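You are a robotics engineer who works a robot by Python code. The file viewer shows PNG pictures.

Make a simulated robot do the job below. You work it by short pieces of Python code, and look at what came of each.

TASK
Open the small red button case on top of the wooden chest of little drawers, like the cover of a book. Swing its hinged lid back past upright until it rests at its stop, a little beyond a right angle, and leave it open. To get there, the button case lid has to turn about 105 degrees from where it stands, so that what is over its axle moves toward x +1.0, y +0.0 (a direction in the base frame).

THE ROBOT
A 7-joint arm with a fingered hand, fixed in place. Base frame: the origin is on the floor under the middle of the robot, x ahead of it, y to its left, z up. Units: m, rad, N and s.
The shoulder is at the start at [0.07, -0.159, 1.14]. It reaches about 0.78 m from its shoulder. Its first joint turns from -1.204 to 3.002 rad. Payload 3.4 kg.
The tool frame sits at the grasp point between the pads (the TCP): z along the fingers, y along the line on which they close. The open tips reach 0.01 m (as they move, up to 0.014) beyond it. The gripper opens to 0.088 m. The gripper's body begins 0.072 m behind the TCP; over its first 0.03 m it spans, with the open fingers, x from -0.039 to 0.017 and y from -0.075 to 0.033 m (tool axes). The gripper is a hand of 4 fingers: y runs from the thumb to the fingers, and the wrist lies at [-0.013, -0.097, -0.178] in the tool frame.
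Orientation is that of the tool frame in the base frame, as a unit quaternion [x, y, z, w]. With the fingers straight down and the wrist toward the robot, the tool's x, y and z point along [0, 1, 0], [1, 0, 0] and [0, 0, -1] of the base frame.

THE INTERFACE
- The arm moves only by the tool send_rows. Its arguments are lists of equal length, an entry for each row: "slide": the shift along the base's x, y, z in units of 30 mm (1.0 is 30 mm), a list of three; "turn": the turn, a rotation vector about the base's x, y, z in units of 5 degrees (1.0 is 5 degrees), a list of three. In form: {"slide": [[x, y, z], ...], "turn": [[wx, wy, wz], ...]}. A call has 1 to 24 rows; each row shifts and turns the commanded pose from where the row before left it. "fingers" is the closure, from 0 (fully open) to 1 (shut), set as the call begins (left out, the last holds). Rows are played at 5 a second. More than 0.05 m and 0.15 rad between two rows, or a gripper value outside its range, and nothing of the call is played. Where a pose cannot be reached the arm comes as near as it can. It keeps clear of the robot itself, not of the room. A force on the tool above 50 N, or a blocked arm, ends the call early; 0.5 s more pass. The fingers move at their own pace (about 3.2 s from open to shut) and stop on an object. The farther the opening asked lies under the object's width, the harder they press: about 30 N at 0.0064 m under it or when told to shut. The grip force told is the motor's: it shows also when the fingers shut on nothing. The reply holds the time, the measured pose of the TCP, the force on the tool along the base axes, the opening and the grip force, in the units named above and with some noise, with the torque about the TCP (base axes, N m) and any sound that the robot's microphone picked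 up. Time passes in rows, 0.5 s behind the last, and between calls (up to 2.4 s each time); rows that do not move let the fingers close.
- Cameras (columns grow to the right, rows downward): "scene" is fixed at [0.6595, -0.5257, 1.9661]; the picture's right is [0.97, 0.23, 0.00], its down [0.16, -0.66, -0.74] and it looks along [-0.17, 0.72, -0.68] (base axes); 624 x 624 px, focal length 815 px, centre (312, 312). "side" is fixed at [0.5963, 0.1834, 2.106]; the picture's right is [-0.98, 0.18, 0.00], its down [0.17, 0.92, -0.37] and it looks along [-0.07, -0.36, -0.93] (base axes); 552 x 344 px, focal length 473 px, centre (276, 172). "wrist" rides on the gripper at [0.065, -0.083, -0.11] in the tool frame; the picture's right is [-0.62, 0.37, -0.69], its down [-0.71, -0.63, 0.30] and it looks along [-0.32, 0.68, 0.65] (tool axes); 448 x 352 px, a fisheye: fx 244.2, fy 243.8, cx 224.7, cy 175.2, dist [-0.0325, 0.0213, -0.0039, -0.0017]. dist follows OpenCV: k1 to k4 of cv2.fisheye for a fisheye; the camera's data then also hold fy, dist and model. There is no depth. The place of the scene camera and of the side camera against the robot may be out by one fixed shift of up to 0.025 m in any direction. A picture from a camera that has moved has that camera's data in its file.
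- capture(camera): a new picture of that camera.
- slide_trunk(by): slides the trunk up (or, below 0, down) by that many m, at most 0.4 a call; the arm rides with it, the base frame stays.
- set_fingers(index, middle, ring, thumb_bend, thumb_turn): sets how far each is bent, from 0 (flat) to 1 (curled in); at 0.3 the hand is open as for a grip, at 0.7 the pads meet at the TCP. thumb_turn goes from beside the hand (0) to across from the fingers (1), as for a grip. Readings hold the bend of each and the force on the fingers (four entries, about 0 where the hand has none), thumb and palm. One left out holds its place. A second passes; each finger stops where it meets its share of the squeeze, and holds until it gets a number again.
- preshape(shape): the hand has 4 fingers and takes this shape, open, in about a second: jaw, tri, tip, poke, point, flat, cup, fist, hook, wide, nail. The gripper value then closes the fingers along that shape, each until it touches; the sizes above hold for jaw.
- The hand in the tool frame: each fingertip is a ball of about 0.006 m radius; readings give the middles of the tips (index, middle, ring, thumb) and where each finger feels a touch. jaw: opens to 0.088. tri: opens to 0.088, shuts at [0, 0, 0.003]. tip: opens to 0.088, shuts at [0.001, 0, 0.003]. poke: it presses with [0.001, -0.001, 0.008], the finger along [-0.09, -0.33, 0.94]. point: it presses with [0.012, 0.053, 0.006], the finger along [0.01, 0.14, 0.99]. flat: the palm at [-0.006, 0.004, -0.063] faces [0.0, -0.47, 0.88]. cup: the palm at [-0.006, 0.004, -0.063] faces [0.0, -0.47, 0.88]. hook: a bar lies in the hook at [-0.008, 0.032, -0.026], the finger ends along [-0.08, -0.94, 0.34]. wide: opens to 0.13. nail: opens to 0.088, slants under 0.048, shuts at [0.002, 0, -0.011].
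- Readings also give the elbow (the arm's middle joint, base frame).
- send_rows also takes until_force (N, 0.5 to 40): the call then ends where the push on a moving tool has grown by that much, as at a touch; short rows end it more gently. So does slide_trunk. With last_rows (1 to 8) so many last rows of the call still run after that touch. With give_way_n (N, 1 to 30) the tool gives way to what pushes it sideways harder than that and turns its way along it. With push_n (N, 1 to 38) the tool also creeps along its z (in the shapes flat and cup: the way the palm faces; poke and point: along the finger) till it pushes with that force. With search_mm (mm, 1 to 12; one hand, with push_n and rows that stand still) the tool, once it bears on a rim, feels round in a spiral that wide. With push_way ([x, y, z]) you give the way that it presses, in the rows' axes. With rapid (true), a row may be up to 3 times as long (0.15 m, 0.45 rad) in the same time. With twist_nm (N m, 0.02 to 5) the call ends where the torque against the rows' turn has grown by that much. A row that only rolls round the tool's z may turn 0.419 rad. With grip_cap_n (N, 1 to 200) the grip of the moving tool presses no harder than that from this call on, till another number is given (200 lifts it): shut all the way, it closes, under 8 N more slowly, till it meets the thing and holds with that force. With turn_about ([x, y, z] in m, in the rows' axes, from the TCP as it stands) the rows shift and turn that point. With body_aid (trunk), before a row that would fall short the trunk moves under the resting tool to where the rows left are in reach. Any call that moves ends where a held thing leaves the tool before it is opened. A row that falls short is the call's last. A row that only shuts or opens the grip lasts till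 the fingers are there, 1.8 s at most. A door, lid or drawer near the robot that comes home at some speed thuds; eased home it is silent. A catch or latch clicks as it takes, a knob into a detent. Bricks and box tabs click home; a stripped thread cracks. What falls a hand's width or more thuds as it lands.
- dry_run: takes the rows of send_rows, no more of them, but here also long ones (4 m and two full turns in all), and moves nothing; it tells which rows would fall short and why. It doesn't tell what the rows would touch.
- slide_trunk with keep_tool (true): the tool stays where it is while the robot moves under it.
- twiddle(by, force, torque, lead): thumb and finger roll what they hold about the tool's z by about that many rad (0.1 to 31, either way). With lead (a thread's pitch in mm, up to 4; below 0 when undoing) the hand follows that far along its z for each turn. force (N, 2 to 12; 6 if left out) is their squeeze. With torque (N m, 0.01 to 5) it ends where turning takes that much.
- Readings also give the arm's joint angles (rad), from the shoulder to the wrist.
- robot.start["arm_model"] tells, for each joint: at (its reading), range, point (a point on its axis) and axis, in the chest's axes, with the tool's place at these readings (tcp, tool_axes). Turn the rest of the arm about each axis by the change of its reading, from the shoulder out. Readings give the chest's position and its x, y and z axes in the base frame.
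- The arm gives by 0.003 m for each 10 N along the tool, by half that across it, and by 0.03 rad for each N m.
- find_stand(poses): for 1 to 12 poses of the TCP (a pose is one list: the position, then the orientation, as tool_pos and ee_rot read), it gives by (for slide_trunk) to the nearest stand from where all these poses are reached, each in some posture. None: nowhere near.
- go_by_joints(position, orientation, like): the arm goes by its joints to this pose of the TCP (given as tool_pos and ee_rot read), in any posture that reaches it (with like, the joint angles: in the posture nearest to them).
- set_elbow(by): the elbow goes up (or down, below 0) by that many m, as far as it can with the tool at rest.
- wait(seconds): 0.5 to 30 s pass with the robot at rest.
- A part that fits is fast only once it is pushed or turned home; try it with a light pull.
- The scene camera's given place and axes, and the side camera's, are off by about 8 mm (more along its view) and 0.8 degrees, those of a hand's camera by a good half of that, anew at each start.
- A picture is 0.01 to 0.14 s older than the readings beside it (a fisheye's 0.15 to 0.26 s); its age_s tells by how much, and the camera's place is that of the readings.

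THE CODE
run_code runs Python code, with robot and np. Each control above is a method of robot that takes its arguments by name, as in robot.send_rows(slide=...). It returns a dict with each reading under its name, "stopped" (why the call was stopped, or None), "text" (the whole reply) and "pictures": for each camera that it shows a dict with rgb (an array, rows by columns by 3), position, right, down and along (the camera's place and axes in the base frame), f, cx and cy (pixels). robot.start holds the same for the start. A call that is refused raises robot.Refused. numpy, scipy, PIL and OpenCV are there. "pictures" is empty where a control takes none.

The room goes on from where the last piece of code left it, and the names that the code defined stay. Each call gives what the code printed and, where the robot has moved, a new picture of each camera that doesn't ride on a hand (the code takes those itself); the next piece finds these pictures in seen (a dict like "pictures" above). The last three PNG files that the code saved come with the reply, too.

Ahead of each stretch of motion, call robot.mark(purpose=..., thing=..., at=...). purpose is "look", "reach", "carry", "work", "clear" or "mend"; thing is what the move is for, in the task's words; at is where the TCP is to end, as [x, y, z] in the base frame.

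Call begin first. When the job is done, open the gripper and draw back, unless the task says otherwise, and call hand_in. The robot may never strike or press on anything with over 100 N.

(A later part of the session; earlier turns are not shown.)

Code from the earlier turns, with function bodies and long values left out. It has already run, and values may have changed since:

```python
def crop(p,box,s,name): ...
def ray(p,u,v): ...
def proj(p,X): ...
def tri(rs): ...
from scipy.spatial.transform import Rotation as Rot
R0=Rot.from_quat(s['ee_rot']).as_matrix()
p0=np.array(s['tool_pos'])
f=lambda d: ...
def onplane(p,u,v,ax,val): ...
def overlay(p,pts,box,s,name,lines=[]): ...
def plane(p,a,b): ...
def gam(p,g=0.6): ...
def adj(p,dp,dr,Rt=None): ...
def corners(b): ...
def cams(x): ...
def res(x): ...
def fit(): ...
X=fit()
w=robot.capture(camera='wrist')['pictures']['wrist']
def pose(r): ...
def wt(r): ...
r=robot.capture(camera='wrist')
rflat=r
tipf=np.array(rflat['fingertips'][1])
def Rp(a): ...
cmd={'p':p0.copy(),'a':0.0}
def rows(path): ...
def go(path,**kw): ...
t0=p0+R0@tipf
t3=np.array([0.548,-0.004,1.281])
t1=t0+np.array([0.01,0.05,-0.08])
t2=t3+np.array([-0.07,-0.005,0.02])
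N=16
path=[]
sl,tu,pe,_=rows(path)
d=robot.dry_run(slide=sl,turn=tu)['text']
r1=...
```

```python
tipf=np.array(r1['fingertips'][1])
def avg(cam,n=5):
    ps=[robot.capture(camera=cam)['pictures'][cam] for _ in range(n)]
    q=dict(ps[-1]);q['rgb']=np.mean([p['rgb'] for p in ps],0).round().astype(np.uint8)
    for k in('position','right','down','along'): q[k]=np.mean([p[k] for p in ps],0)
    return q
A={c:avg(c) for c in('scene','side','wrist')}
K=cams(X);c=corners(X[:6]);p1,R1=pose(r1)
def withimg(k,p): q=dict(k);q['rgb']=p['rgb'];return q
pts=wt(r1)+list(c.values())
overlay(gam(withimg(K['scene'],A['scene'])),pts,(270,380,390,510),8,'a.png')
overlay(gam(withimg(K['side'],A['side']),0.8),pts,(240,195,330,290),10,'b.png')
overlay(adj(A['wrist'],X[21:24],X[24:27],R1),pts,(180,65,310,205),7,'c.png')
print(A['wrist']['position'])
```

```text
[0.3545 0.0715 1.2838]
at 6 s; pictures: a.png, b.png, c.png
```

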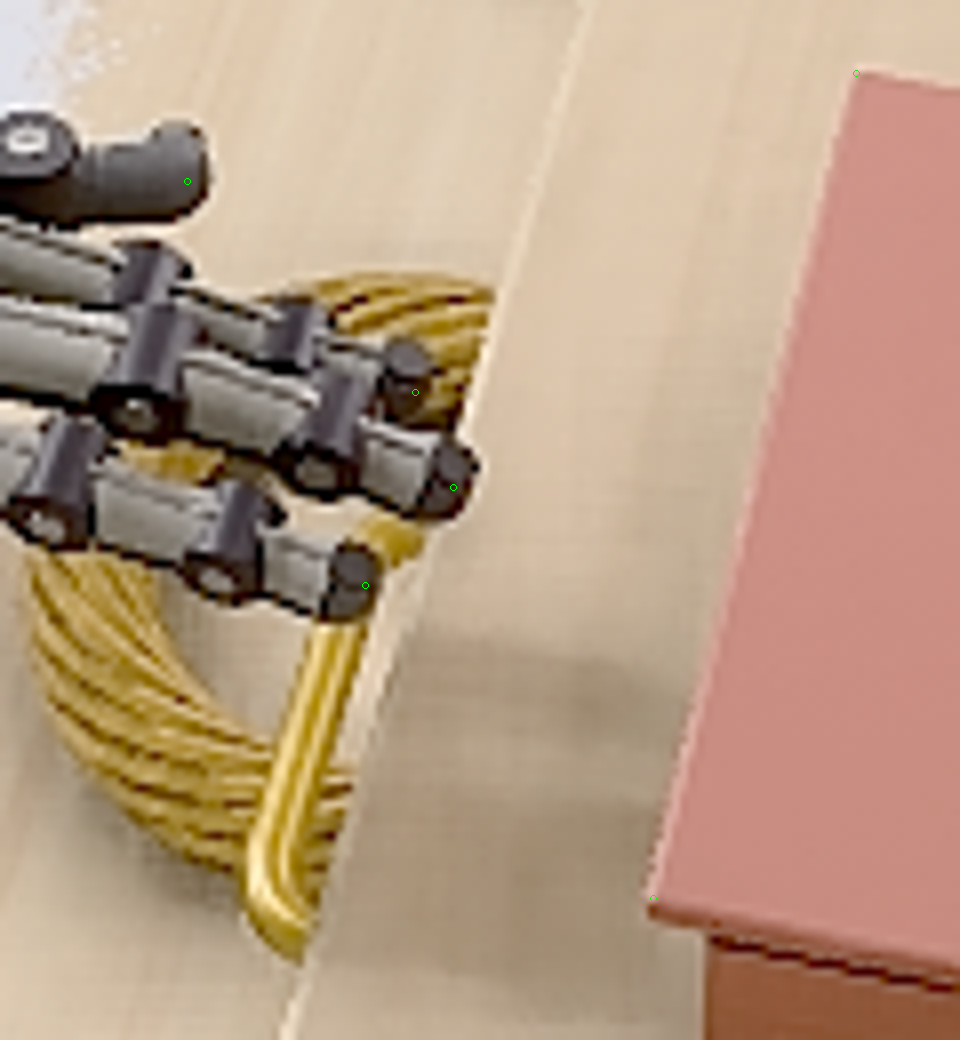

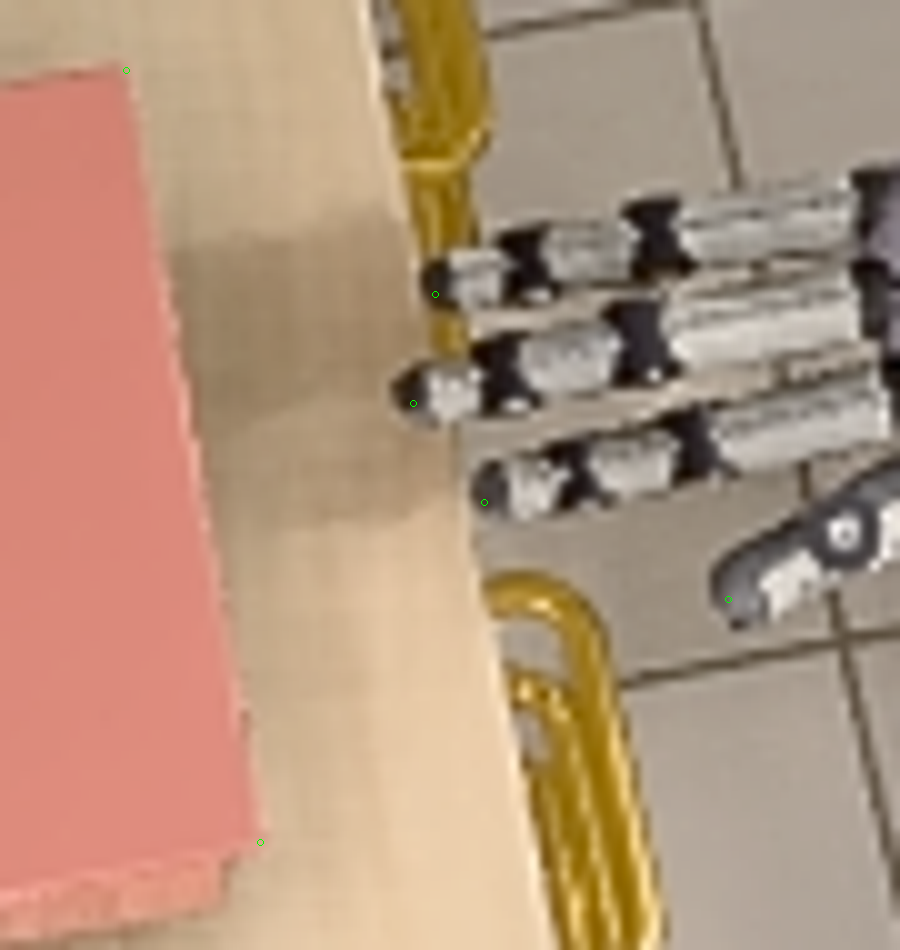

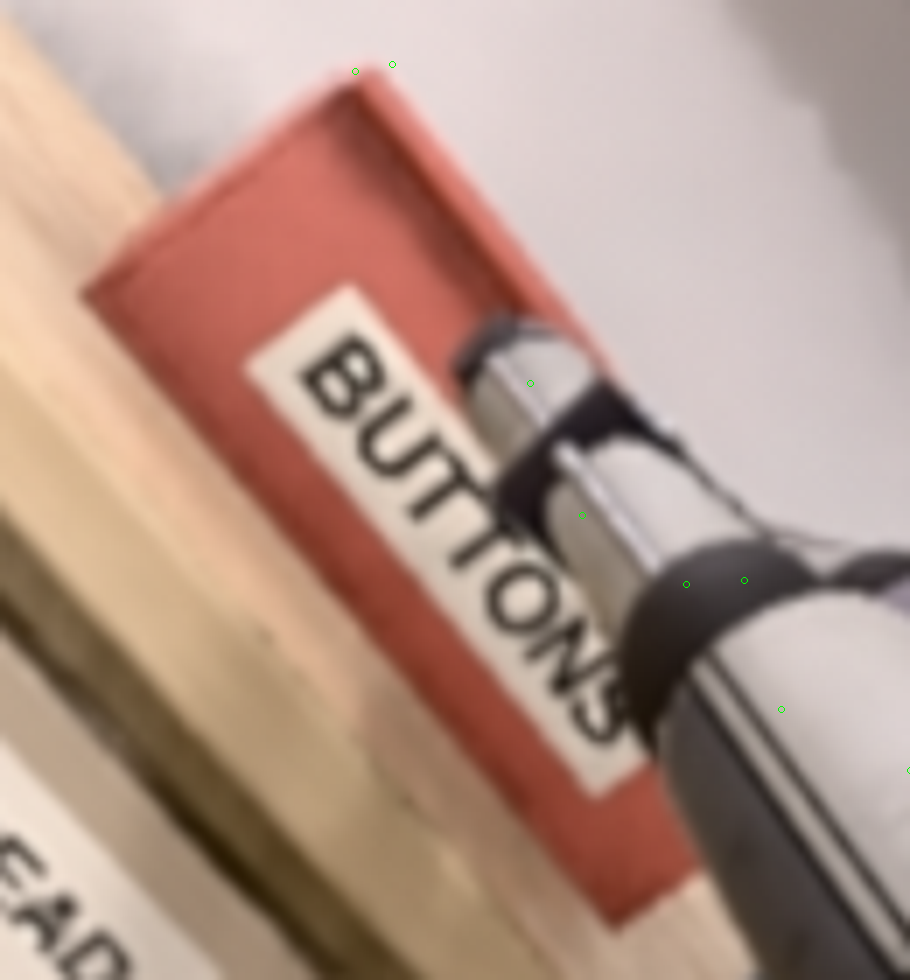

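```python
def tipcmd(): return cmd['p']+Rp(cmd['a'])@tipf
ta=tipcmd();print(ta)
tb=np.array([ta[0]+0.0405,ta[1],1.282])
path=[(np.array([ta[0]+(tb[0]-ta[0])*u,ta[1],ta[2]+(tb[2]-ta[2])*min(1,u/0.7)]),30) for u in (0.12,0.26,0.4,0.54,0.67,0.79,0.89,0.96,1.0)]
robot.mark(purpose="reach",thing="red button case lid",at=[float(v) for v in rows(path)[2]])
r2=go(path,until_force=2.0)
def look(r,b1=(310,380,490,560),b2=(185,195,315,300)):
    global A
    A={c:avg(c,3) for c in('scene','side','wrist')}
    pts=wt(r)+list(c.values())
    overlay(gam(withimg(K['scene'],A['scene']),0.8),pts,b1,5,'a.png')
    overlay(gam(withimg(K['side'],A['side']),0.9),pts,b2,7,'b.png')
    overlay(adj(A['wrist'],X[21:24],X[24:27],pose(r)[1]),pts,(0,0,448,352),2,'c.png')
look(r2)
```

```text
[ 0.5492 -0.0042  1.2879]
t: 8.3
tool_pos: [0.5222, 0.0055, 1.2228]
ee_rot: [0.685, 0.682, 0.182, 0.181]
ft_force: [0.0, -0.8, 0.1]
ft_torque: [0.0, -0.02, 0.0]
gripper_width: 0.0
gripper_force: 0.1
shape: flat
bend: [0.02, 0.0, 0.0, 0.32, 0.0]
finger forces: [0.0, 0.0, 0.0, 0.0, 0.0, 0.0]
fingertips: [[0.0089, 0.0782, -0.0168], [-0.0093, 0.0887, -0.0167], [-0.0275, 0.0825, -0.0207], [0.0339, 0.0476, -0.0389]]
joint angles: [2.482, 0.525, 1.23, 1.937, 1.176, 1.23, -1.618]
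elbow: [0.2321, -0.2762, 1.3346]
joints allow a turn about the tool's z of: [5.236, -0.873]
trunk travel left (down, up): [-0.762, 0.078]
chest position: [0.0011, -0.0014, 1.1393]
chest axes: [[1.0, 0.0, -0.0006], [0.0, 1.0, 0.0009], [0.0006, -0.0009, 1.0]]
stopped None cmd [0.5213 0.0051 1.2231] tips [[ 0.5818  0.014   1.2762]
 [ 0.5909 -0.0042  1.2813]
 [ 0.5835 -0.0224  1.2816]
 [ 0.5444  0.0392  1.2803]]
at 8 s; pictures: scene, side, a.png, b.png, c.png
```

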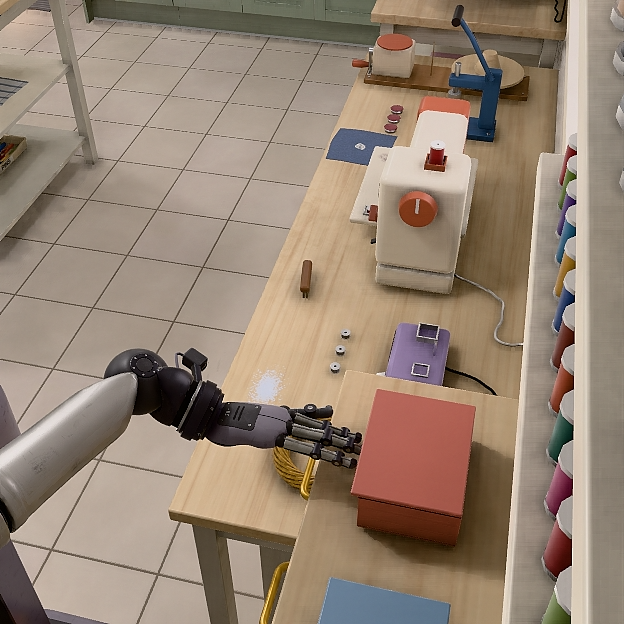

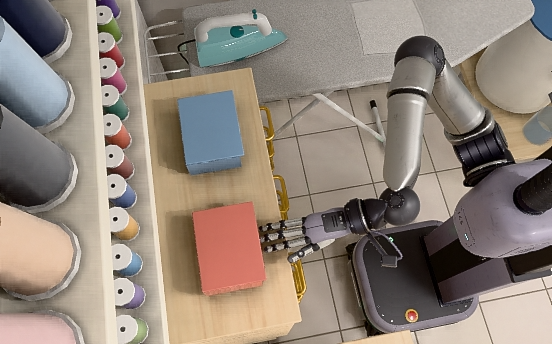

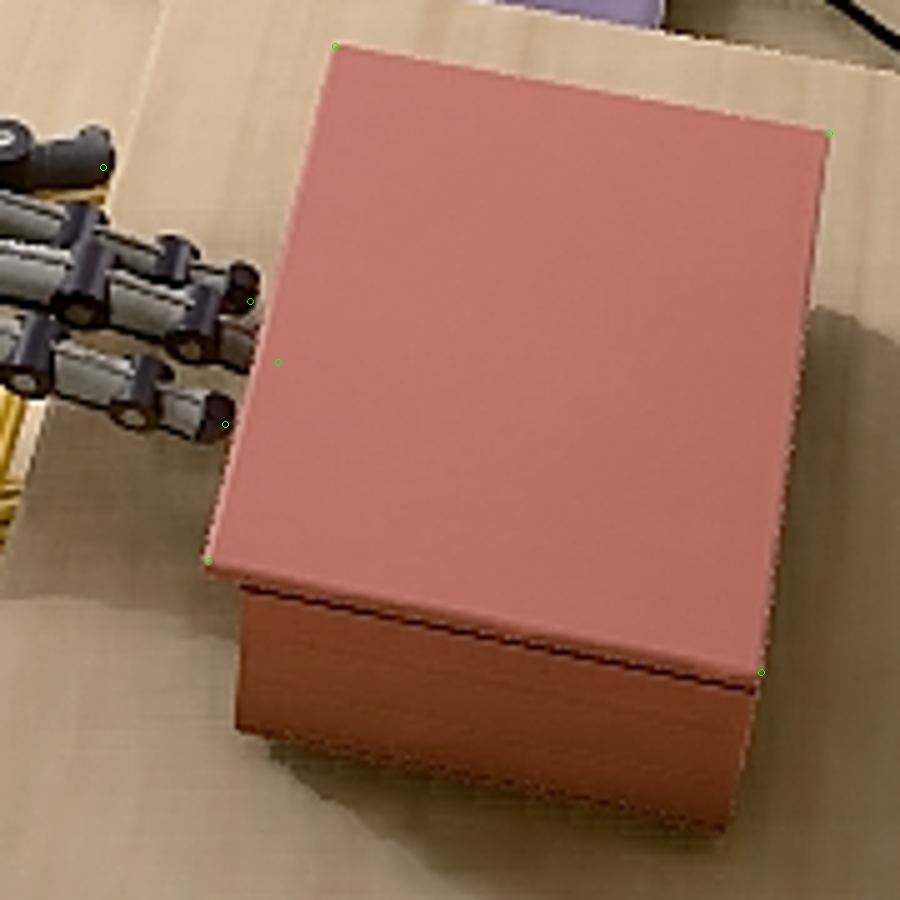

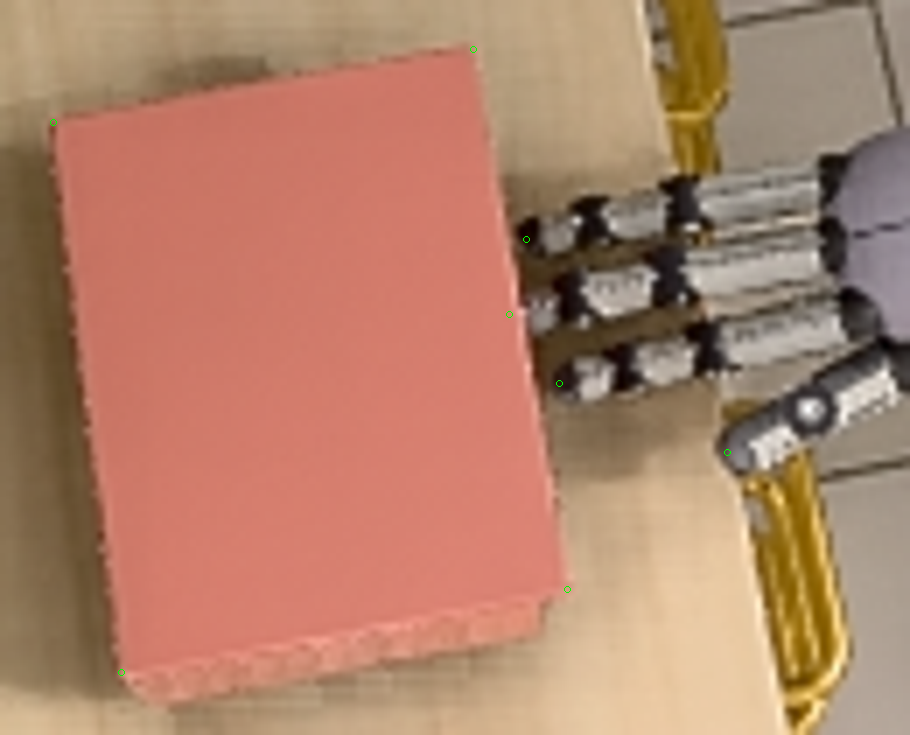

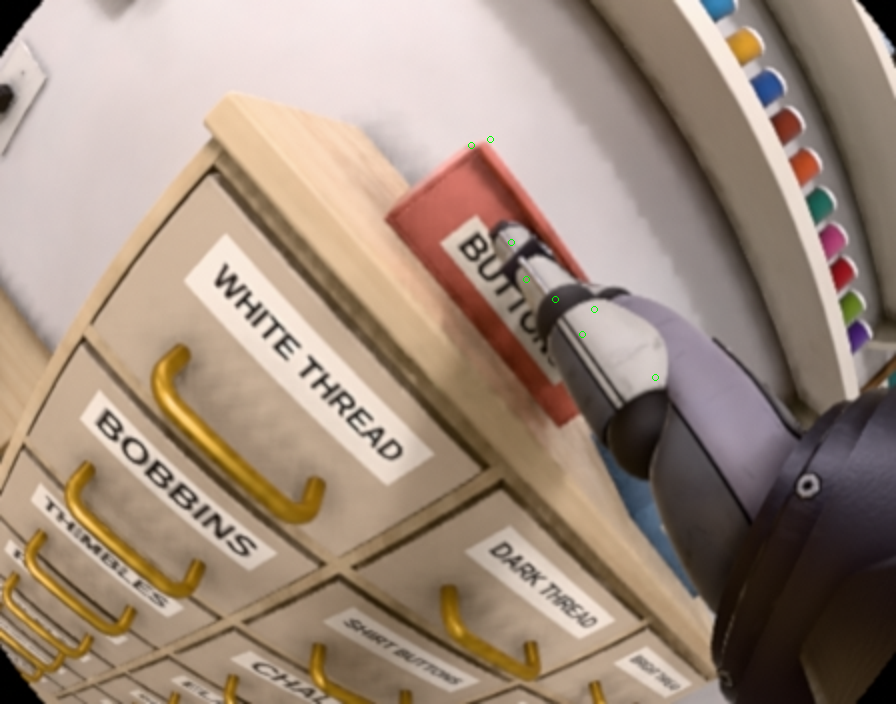

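```python
H=np.array([0.694,1.294]);yy=tipcmd()[1]
def arc(phi,rad=0.091): return np.array([H[0]-rad*np.cos(np.radians(phi)),yy,H[1]+rad*np.sin(np.radians(phi))])
path=[(np.array([x,yy,z]),30) for x,z in[(0.5897,1.2855),(0.5897,1.290),(0.590,1.295),(0.5908,1.300),(0.5925,1.306),(0.596,1.313),(0.601,1.321),(0.6075,1.330)]]+[(arc(a),30) for a in(30,37,43)]
robot.mark(purpose="work",thing="red button case lid",at=[float(v) for v in rows(path)[2]])
r3=go(path,until_force=6.0)
look(r3,(310,330,510,560))
```

```text
t: 12.2
tool_pos: [0.5589, 0.0064, 1.2974]
ee_rot: [0.685, 0.682, 0.182, 0.181]
ft_force: [-0.2, -0.3, -0.7]
ft_torque: [0.0, -0.01, 0.04]
gripper_width: 0.0
gripper_force: 0.0
shape: flat
bend: [0.01, 0.0, 0.0, 0.32, 0.0]
finger forces: [0.1, 0.3, 0.0, 0.0, 0.1, 0.0]
fingertips: [[0.0089, 0.0782, -0.0168], [-0.0089, 0.0897, -0.0167], [-0.0275, 0.0825, -0.0207], [0.0339, 0.0476, -0.0389]]
touch: [-, [-0.0051, 0.0967, -0.0154], -, -]
joint angles: [2.492, 0.433, 1.279, 1.599, 1.321, 1.192, -1.894]
elbow: [0.2365, -0.2522, 1.3448]
joints allow a turn about the tool's z of: [1.571, -0.698]
trunk travel left (down, up): [-0.762, 0.078]
chest position: [0.0011, -0.0013, 1.1393]
chest axes: [[1.0, 0.0, -0.0005], [0.0, 1.0, 0.0008], [0.0005, -0.0008, 1.0]]
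stopped None cmd [0.5591 0.0051 1.2972] tips [[ 0.6185  0.0149  1.3508]
 [ 0.6285 -0.0029  1.3564]
 [ 0.6202 -0.0215  1.3562]
 [ 0.5811  0.0401  1.3549]]
at 12 s; pictures: scene, side, a.png, b.png, c.png
```

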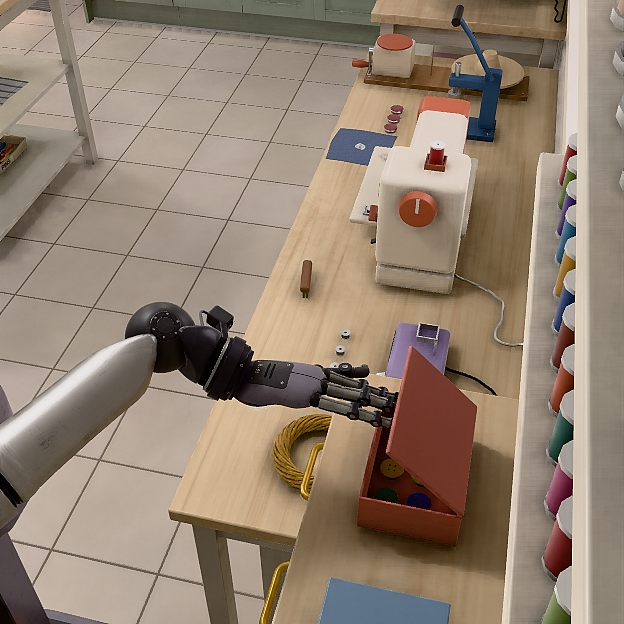

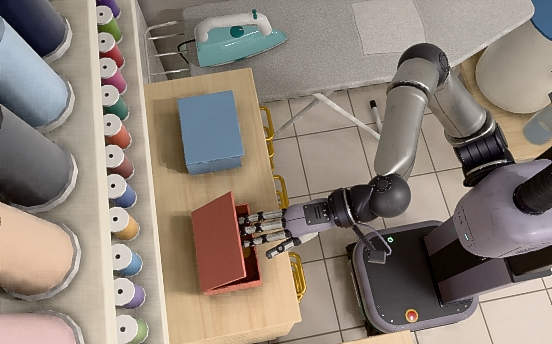

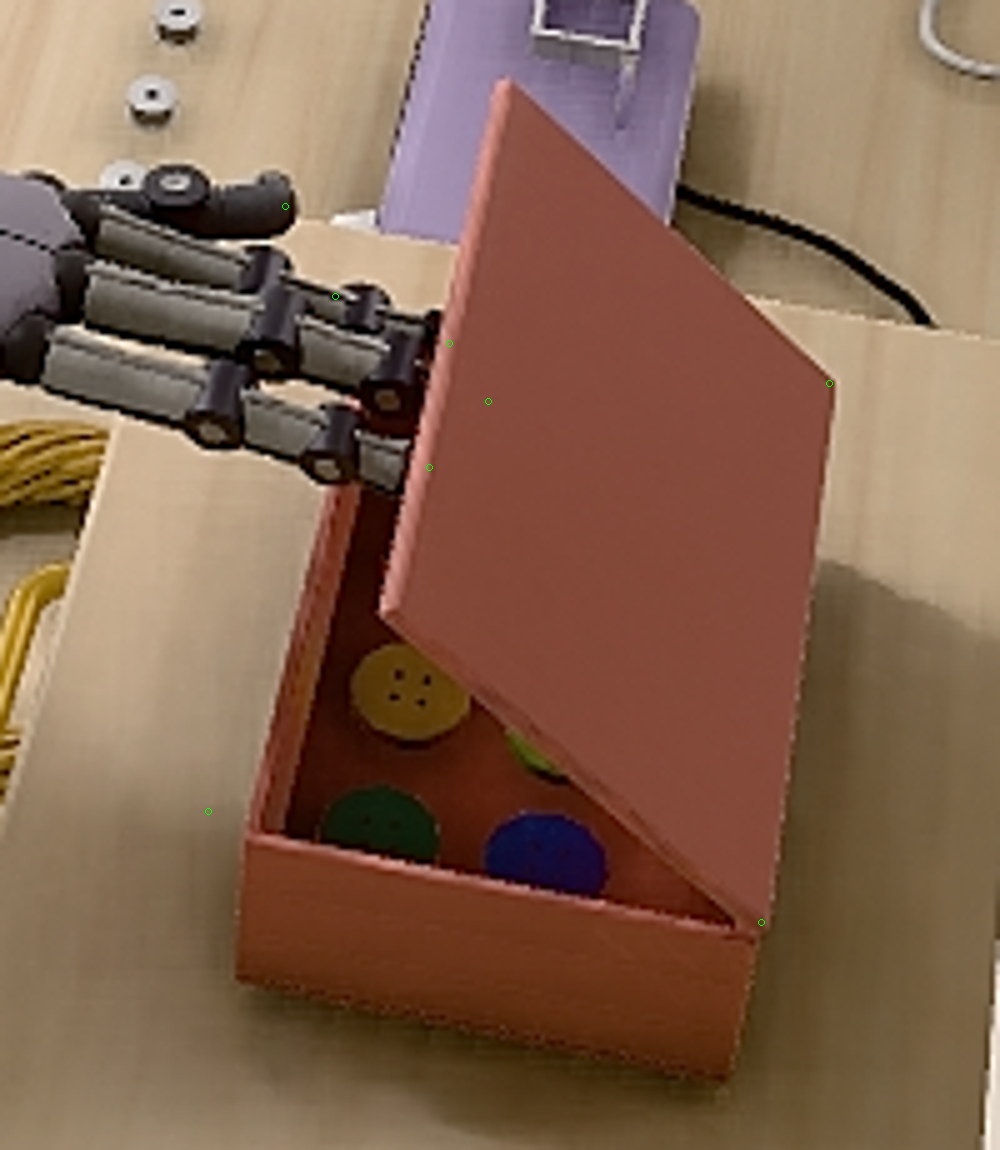

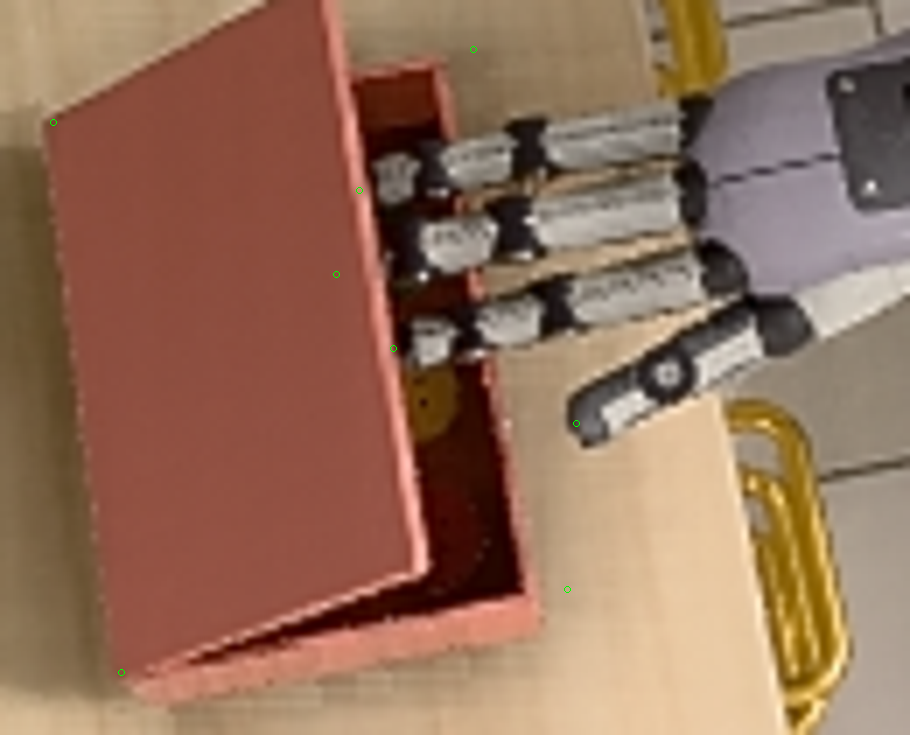

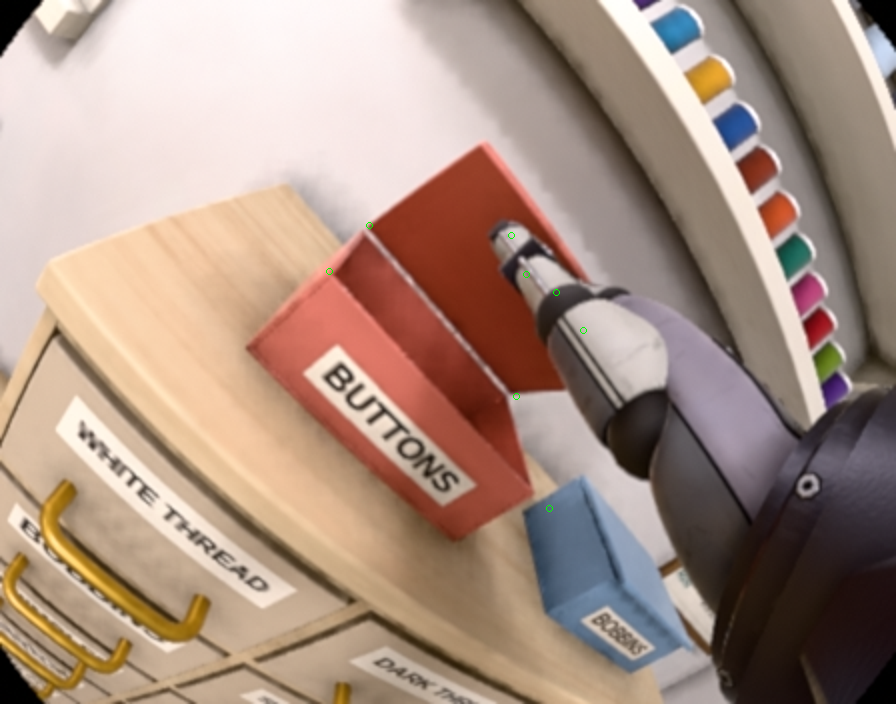

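```python
def lidang(uv,y):
    Xq=onplane(K['scene'],*uv,1,y);return Xq,np.degrees(np.arctan2(Xq[2]-1.2975,0.694-Xq[0]))-1.2
print(lidang((310+510/5,330+78/5),0.0676),lidang((310+398/5,330+612/5),-0.068))
path=[(arc(a,0.089),30) for a in(48,55,62,69,75,80,84,87,90,92.5,94.5,95.5)]
sl,tu,pe,_=rows(path)
d=robot.dry_run(slide=sl,turn=tu)['text'];print(d)
if d.startswith('every row'):
    robot.mark(purpose="work",thing="red button case lid",at=[float(v) for v in pe])
    r4=go(path,until_force=3.0)
    look(r4,(340,320,540,560),(155,180,295,305))
```

```text
(array([0.621 , 0.0676, 1.3737]), np.float64(45.04757692595092)) (array([ 0.6208, -0.068 ,  1.3715]), np.float64(44.10387731820465))
every row is in reach
fingertips at the last pose, as now bent (base frame): [[0.694, 0.015, 1.378], [0.704, -0.003, 1.383], [0.696, -0.022, 1.382], [0.657, 0.04, 1.382]]
t: 16.3
tool_pos: [0.6352, 0.0058, 1.3238]
ee_rot: [0.685, 0.682, 0.182, 0.181]
ft_force: [-0.9, 0.2, 0.3]
ft_torque: [0.01, -0.04, 0.0]
gripper_width: 0.0
gripper_force: 0.0
shape: flat
bend: [0.01, 0.0, 0.0, 0.32, 0.0]
finger forces: [0.0, 0.1, 0.0, 0.1, 0.1, 0.0]
fingertips: [[0.0089, 0.0782, -0.0168], [-0.0097, 0.09, -0.0161], [-0.0275, 0.0825, -0.0207], [0.0339, 0.0476, -0.0389]]
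joint angles: [2.375, 0.26, 1.285, 1.145, 1.382, 1.093, -2.155]
elbow: [0.2699, -0.2043, 1.3318]
joints allow a turn about the tool's z of: [0.873, -0.524]
trunk travel left (down, up): [-0.762, 0.078]
chest position: [0.0013, -0.0012, 1.1393]
chest axes: [[1.0, 0.0, -0.0007], [0.0, 1.0, 0.0007], [0.0007, -0.0007, 1.0]]
stopped None cmd [0.6341 0.0051 1.3237] tips [[ 0.6948  0.0143  1.3772]
 [ 0.7053 -0.0043  1.3824]
 [ 0.6965 -0.0221  1.3826]
 [ 0.6574  0.0395  1.3813]]
at 16 s; pictures: scene, side, a.png, b.png, c.png
```

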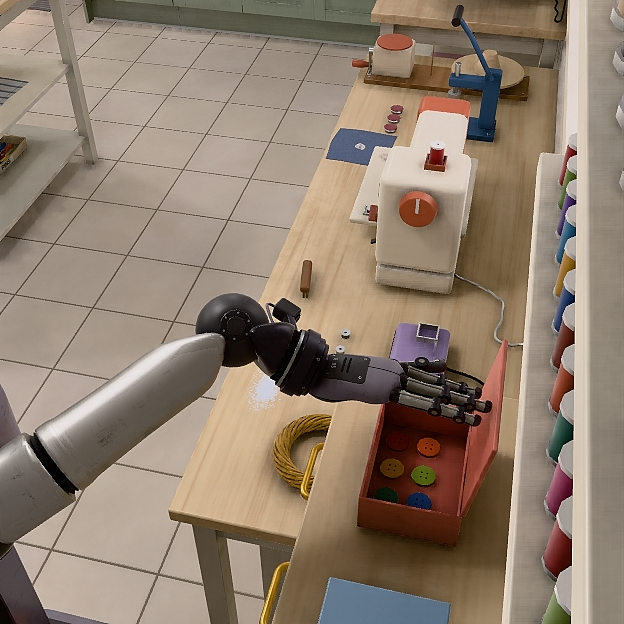

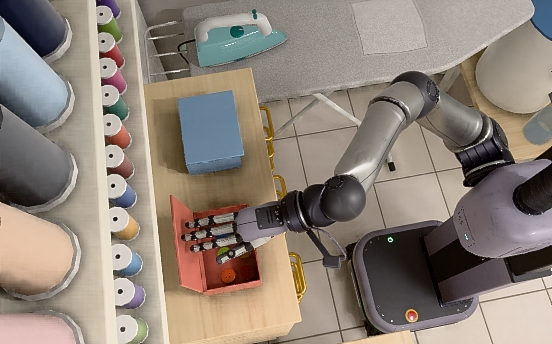

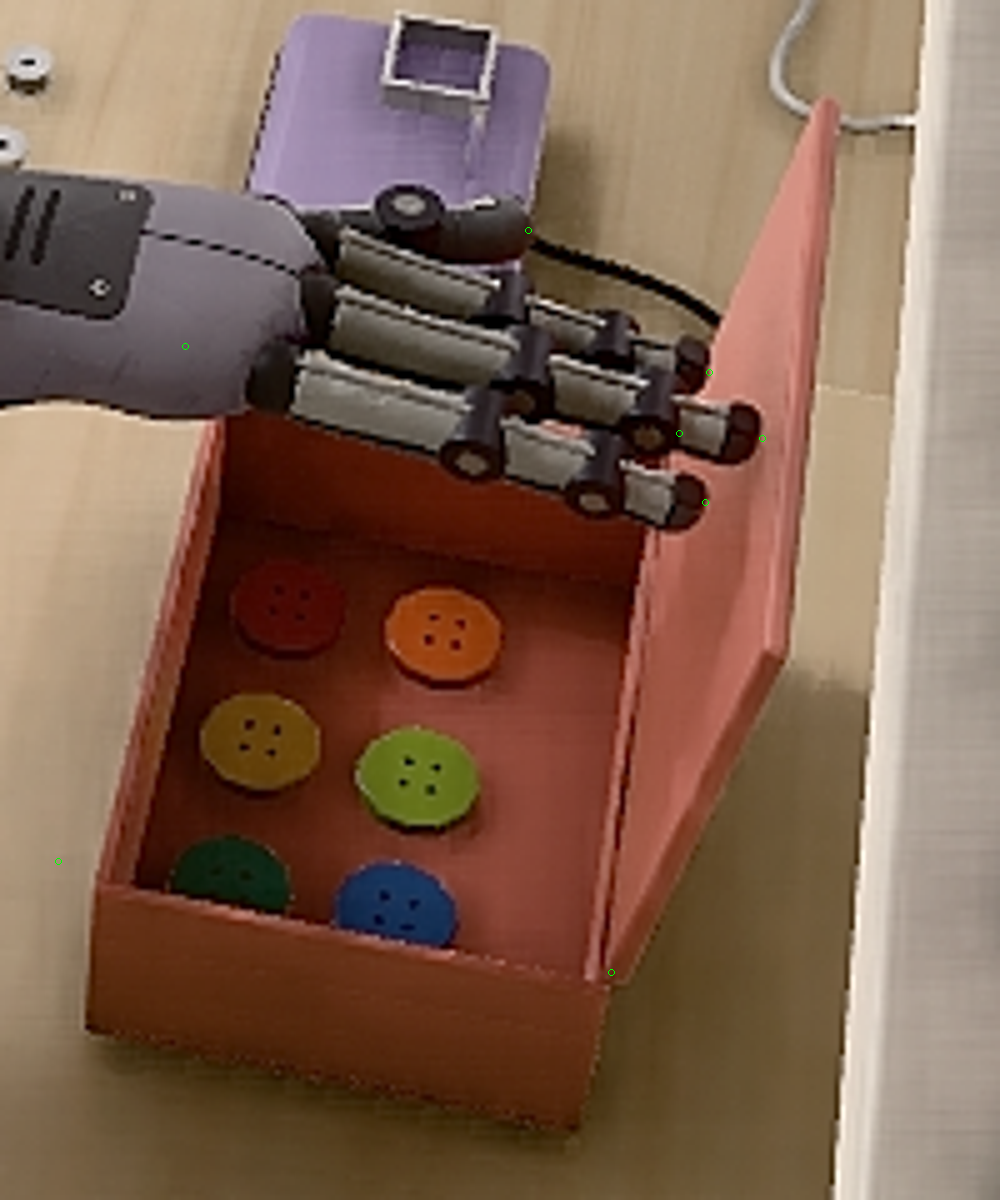

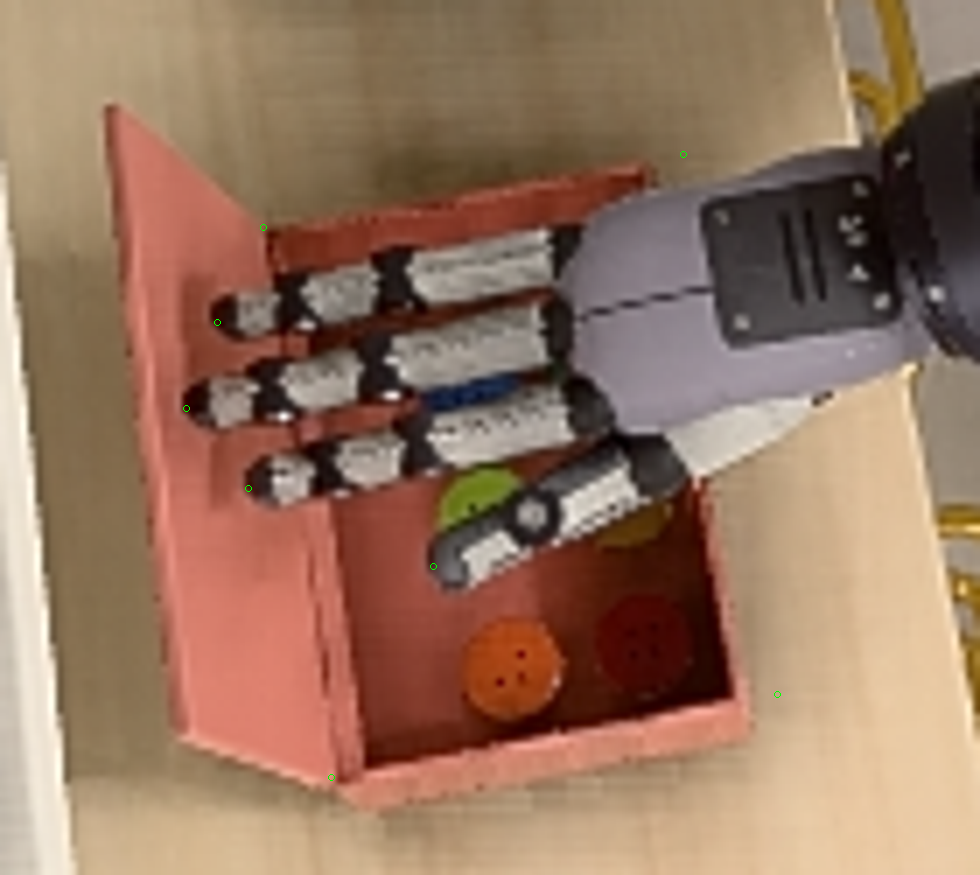

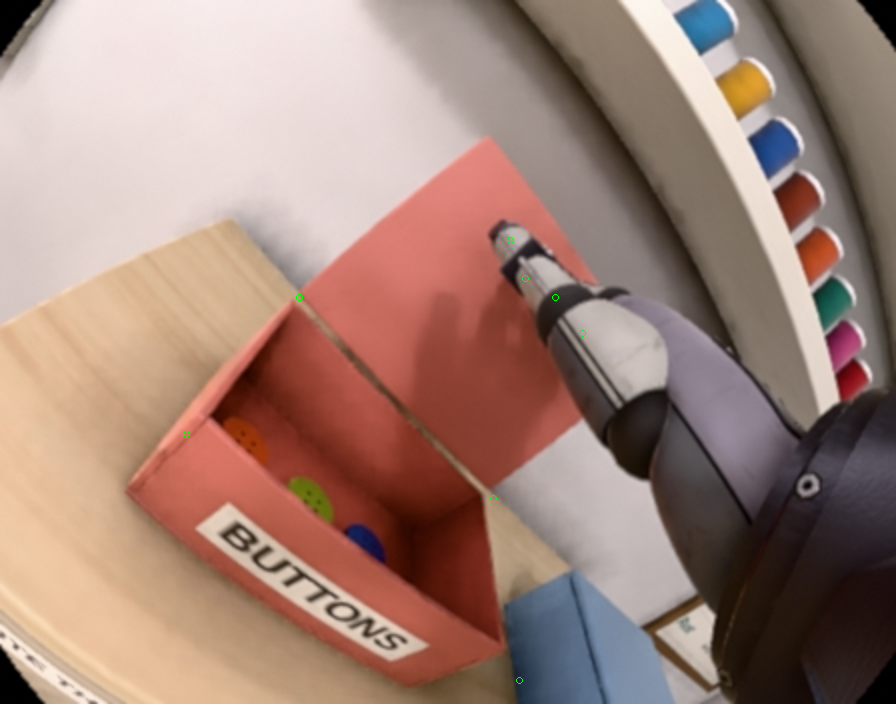

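```python
for s_,d_ in[((340+837/5,320+101/5),(155+172/7,180+738/7)),((340+786/5,320+660/5),(155+104/7,180+104/7))]:
    Q,e=tri([ray(K['scene'],*s_),ray(K['side'],*d_)])
    print(Q,np.array(e),np.degrees(np.arctan2(Q[2]-1.2978,0.6943-Q[0]))-1.1,np.hypot(Q[2]-1.2978,0.6943-Q[0]))
a=onplane(K['scene'],340+786/5,320+660/5,1,-0.068);b=onplane(K['scene'],340+624/5,320+984/5,1,-0.068);print(a,b,np.degrees(np.arctan2(a[2]-b[2],b[0]-a[0])))
```

```text
[0.7123 0.0685 1.4011] [0.0008 0.0008] 98.8054970816453 0.10490388088914218
[ 0.7118 -0.0701  1.4018] [0.0005 0.0005] 98.46208558107719 0.10547532364326195
[ 0.7115 -0.068   1.3991] [ 0.6967 -0.068   1.2962] 98.185250844387
at 16 s; pictures: none, as the robot has not moved
```

```python
path=[(arc(a,0.089),30) for a in(97,98.7,100.2,101.3,102.1,102.7)]
robot.mark(purpose="work",thing="red button case lid",at=[float(v) for v in rows(path)[2]])
r5=go(path,until_force=2.0)
look(r5,(340,320,540,560),(155,180,295,305))
```

```text
t: 18.2
tool_pos: [0.6461, 0.0063, 1.321]
ee_rot: [0.684, 0.682, 0.183, 0.181]
ft_force: [0.1, -1.3, 0.3]
ft_torque: [-0.04, -0.02, -0.02]
gripper_width: 0.0
gripper_force: 0.0
shape: flat
bend: [0.01, 0.02, 0.0, 0.32, 0.0]
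finger forces: [0.0, 0.5, 0.1, 0.1, 0.0, 0.0]
fingertips: [[0.0089, 0.0782, -0.0168], [-0.0089, 0.0863, -0.0131], [-0.0275, 0.0825, -0.0207], [0.0339, 0.0476, -0.0389]]
touch: [-, [-0.0051, 0.0928, -0.012], -, -]
joint angles: [2.351, 0.234, 1.281, 1.089, 1.382, 1.073, -2.18]
elbow: [0.2731, -0.1959, 1.3299]
joints allow a turn about the tool's z of: [0.873, -0.524]
trunk travel left (down, up): [-0.762, 0.078]
chest position: [0.0012, -0.0012, 1.1393]
chest axes: [[1.0, 0.0, -0.0006], [0.0, 1.0, 0.0007], [0.0006, -0.0007, 1.0]]
stopped None cmd [0.6452 0.0051 1.3219] tips [[ 0.7056  0.0149  1.3745]
 [ 0.7144 -0.0029  1.3753]
 [ 0.7073 -0.0215  1.3799]
 [ 0.6681  0.04    1.3785]]
at 18 s; pictures: scene, side, a.png, b.png, c.png
```

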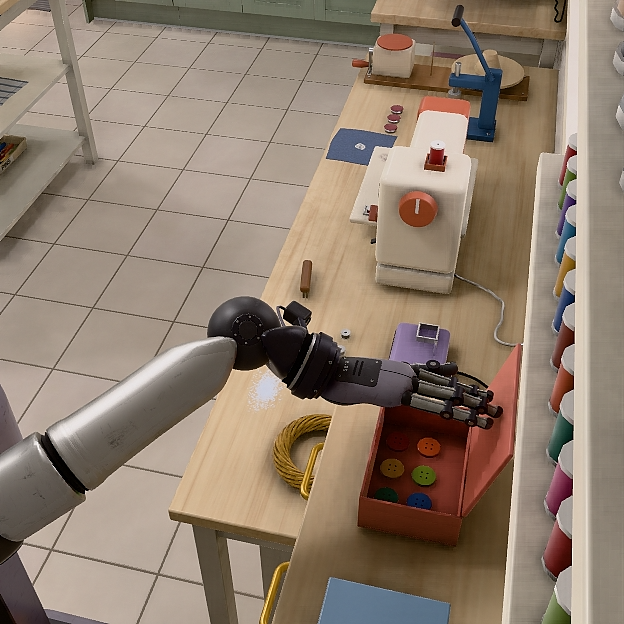

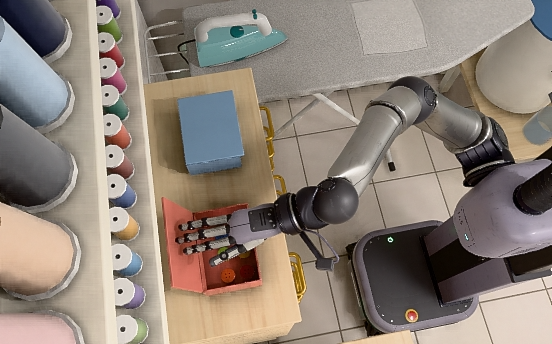

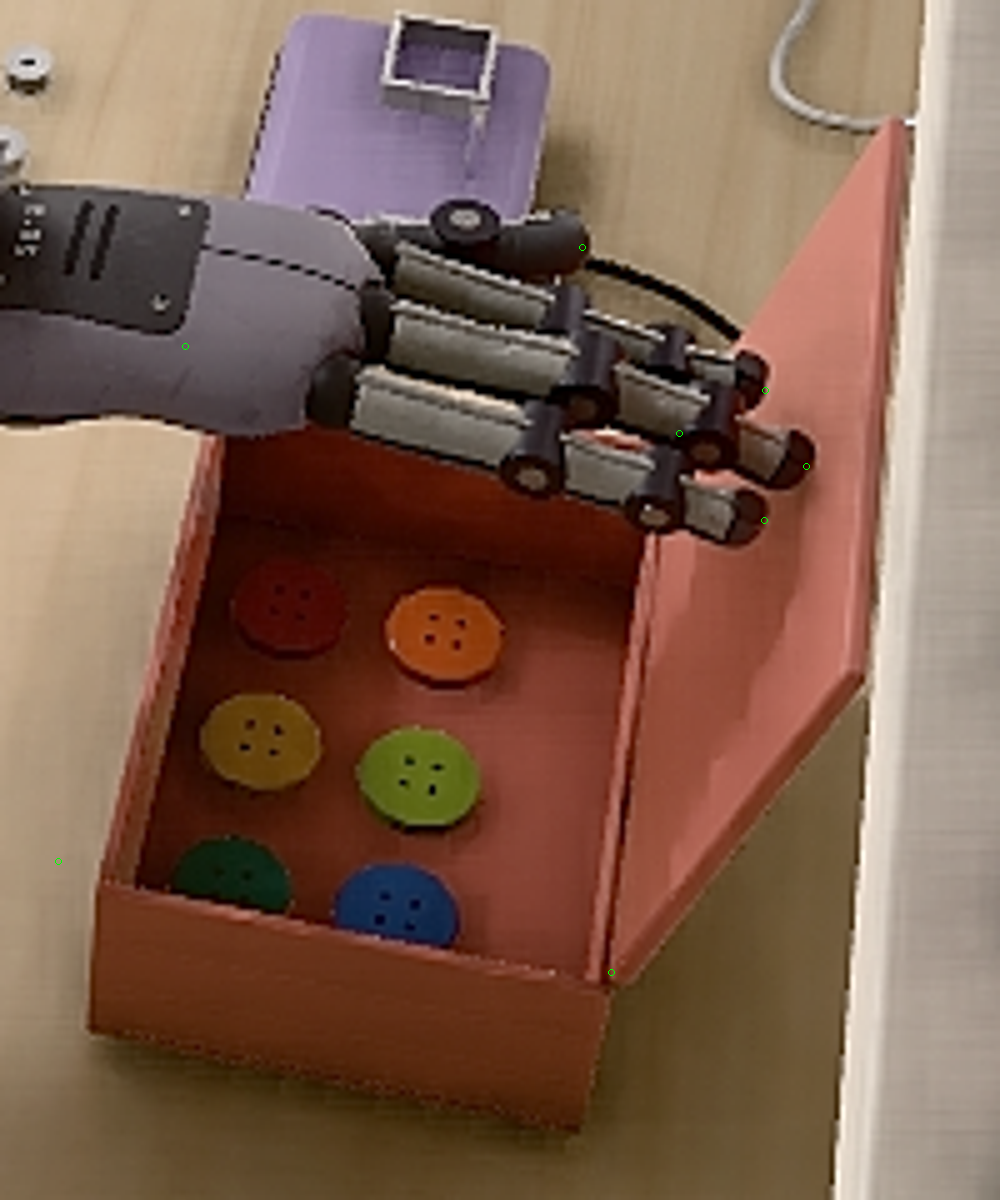

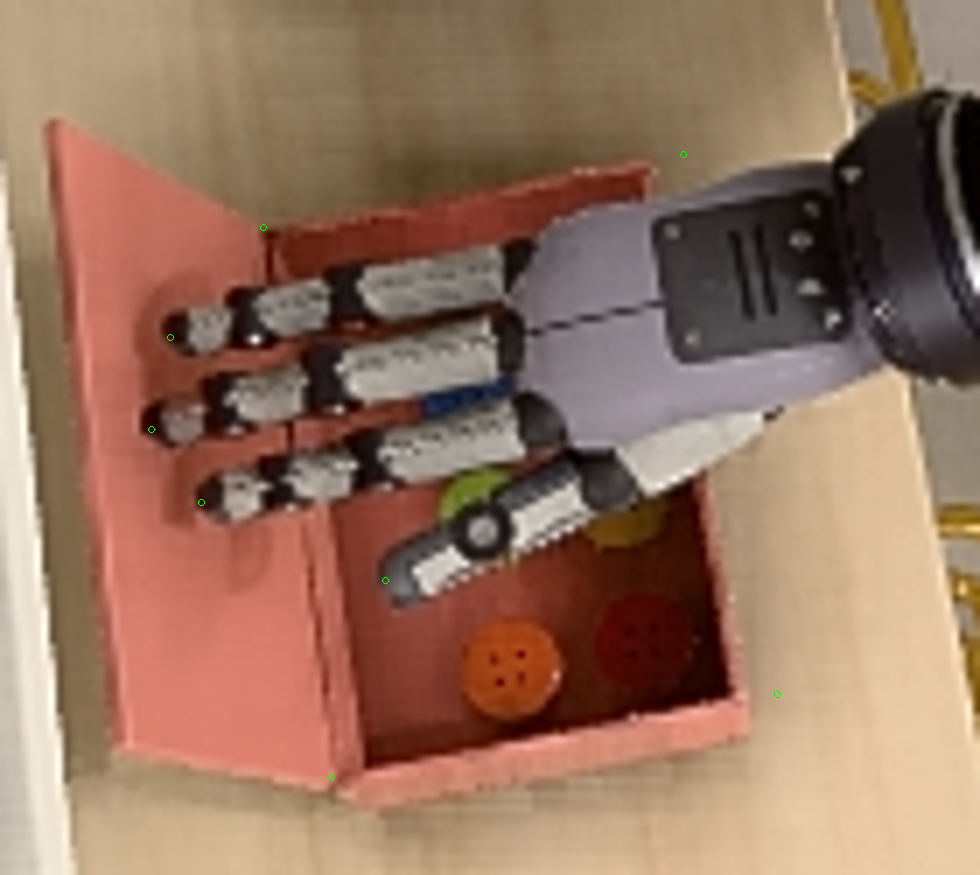

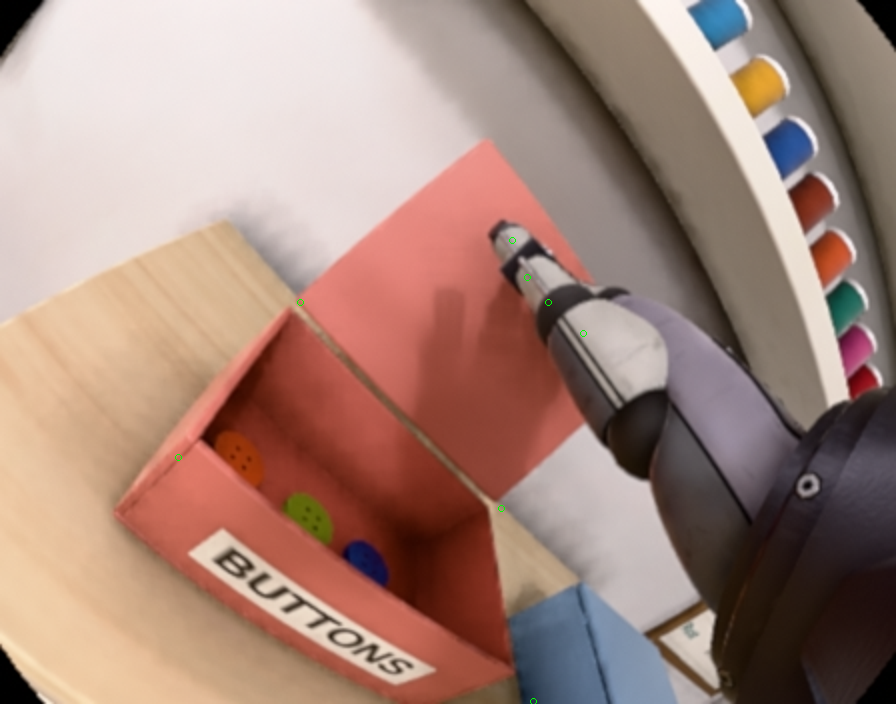

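```python
angs=[]
for s_,d_ in[((340+905/5,320+120/5),(155+113/7,180+750/7)),((340+864/5,320+682/5),(155+45/7,180+121/7))]:
    Q,e=tri([ray(K['scene'],*s_),ray(K['side'],*d_)])
    angs.append(np.degrees(np.arctan2(Q[2]-1.2978,0.6943-Q[0]))-1.1);print(Q,angs[-1])
if min(angs)>104:
    ta=tipcmd();tb=np.array([0.51,-0.03,1.40]);N=12
    path=[(ta+(tb-ta)*(lambda u:u*u*(3-2*u))(i/N),30) for i in range(1,N+1)]
    sl,tu,pe,_=rows(path)
    d=robot.dry_run(slide=sl,turn=tu)['text'];print(d)
    if d.startswith('every row'):
        robot.mark(purpose="clear",thing="red button case lid",at=[float(v) for v in pe])
        r6=go(path)
        look(r6,(340,320,540,560),(155,180,295,305))
```

```text
[0.7252 0.0683 1.3991] 105.89088107342988
[ 0.7253 -0.0695  1.3991] 105.91957079775321
every row is in reach
fingertips at the last pose, as now bent (base frame): [[0.501, -0.011, 1.395], [0.511, -0.029, 1.397], [0.503, -0.048, 1.4], [0.464, 0.014, 1.399]]
t: 21.0
tool_pos: [0.4433, -0.0191, 1.3427]
ee_rot: [0.685, 0.682, 0.183, 0.181]
ft_force: [-1.0, -0.5, -0.3]
ft_torque: [-0.03, 0.0, -0.01]
gripper_width: 0.0
gripper_force: 0.0
shape: flat
bend: [0.01, 0.0, 0.0, 0.32, 0.0]
finger forces: [0.1, 0.0, 0.0, 0.0, 0.0, 0.0]
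fingertips: [[0.0089, 0.0782, -0.0168], [-0.0096, 0.089, -0.0164], [-0.0275, 0.0825, -0.0207], [0.0339, 0.0476, -0.0389]]
joint angles: [2.716, 0.607, 1.396, 1.855, 1.499, 1.398, -1.883]
elbow: [0.1746, -0.2932, 1.3616]
joints allow a turn about the tool's z of: [2.094, -0.873]
trunk travel left (down, up): [-0.762, 0.078]
chest position: [0.0008, -0.0017, 1.1397]
chest axes: [[1.0, 0.0, -0.0001], [0.0, 1.0, 0.0009], [0.0001, -0.0009, 1.0]]
stopped None cmd [ 0.4416 -0.0207  1.3411] tips [[ 0.5028 -0.0106  1.3962]
 [ 0.5123 -0.0292  1.4011]
 [ 0.5045 -0.047   1.4016]
 [ 0.4654  0.0145  1.4002]]
at 21 s; pictures: scene, side, a.png, b.png, c.png
```

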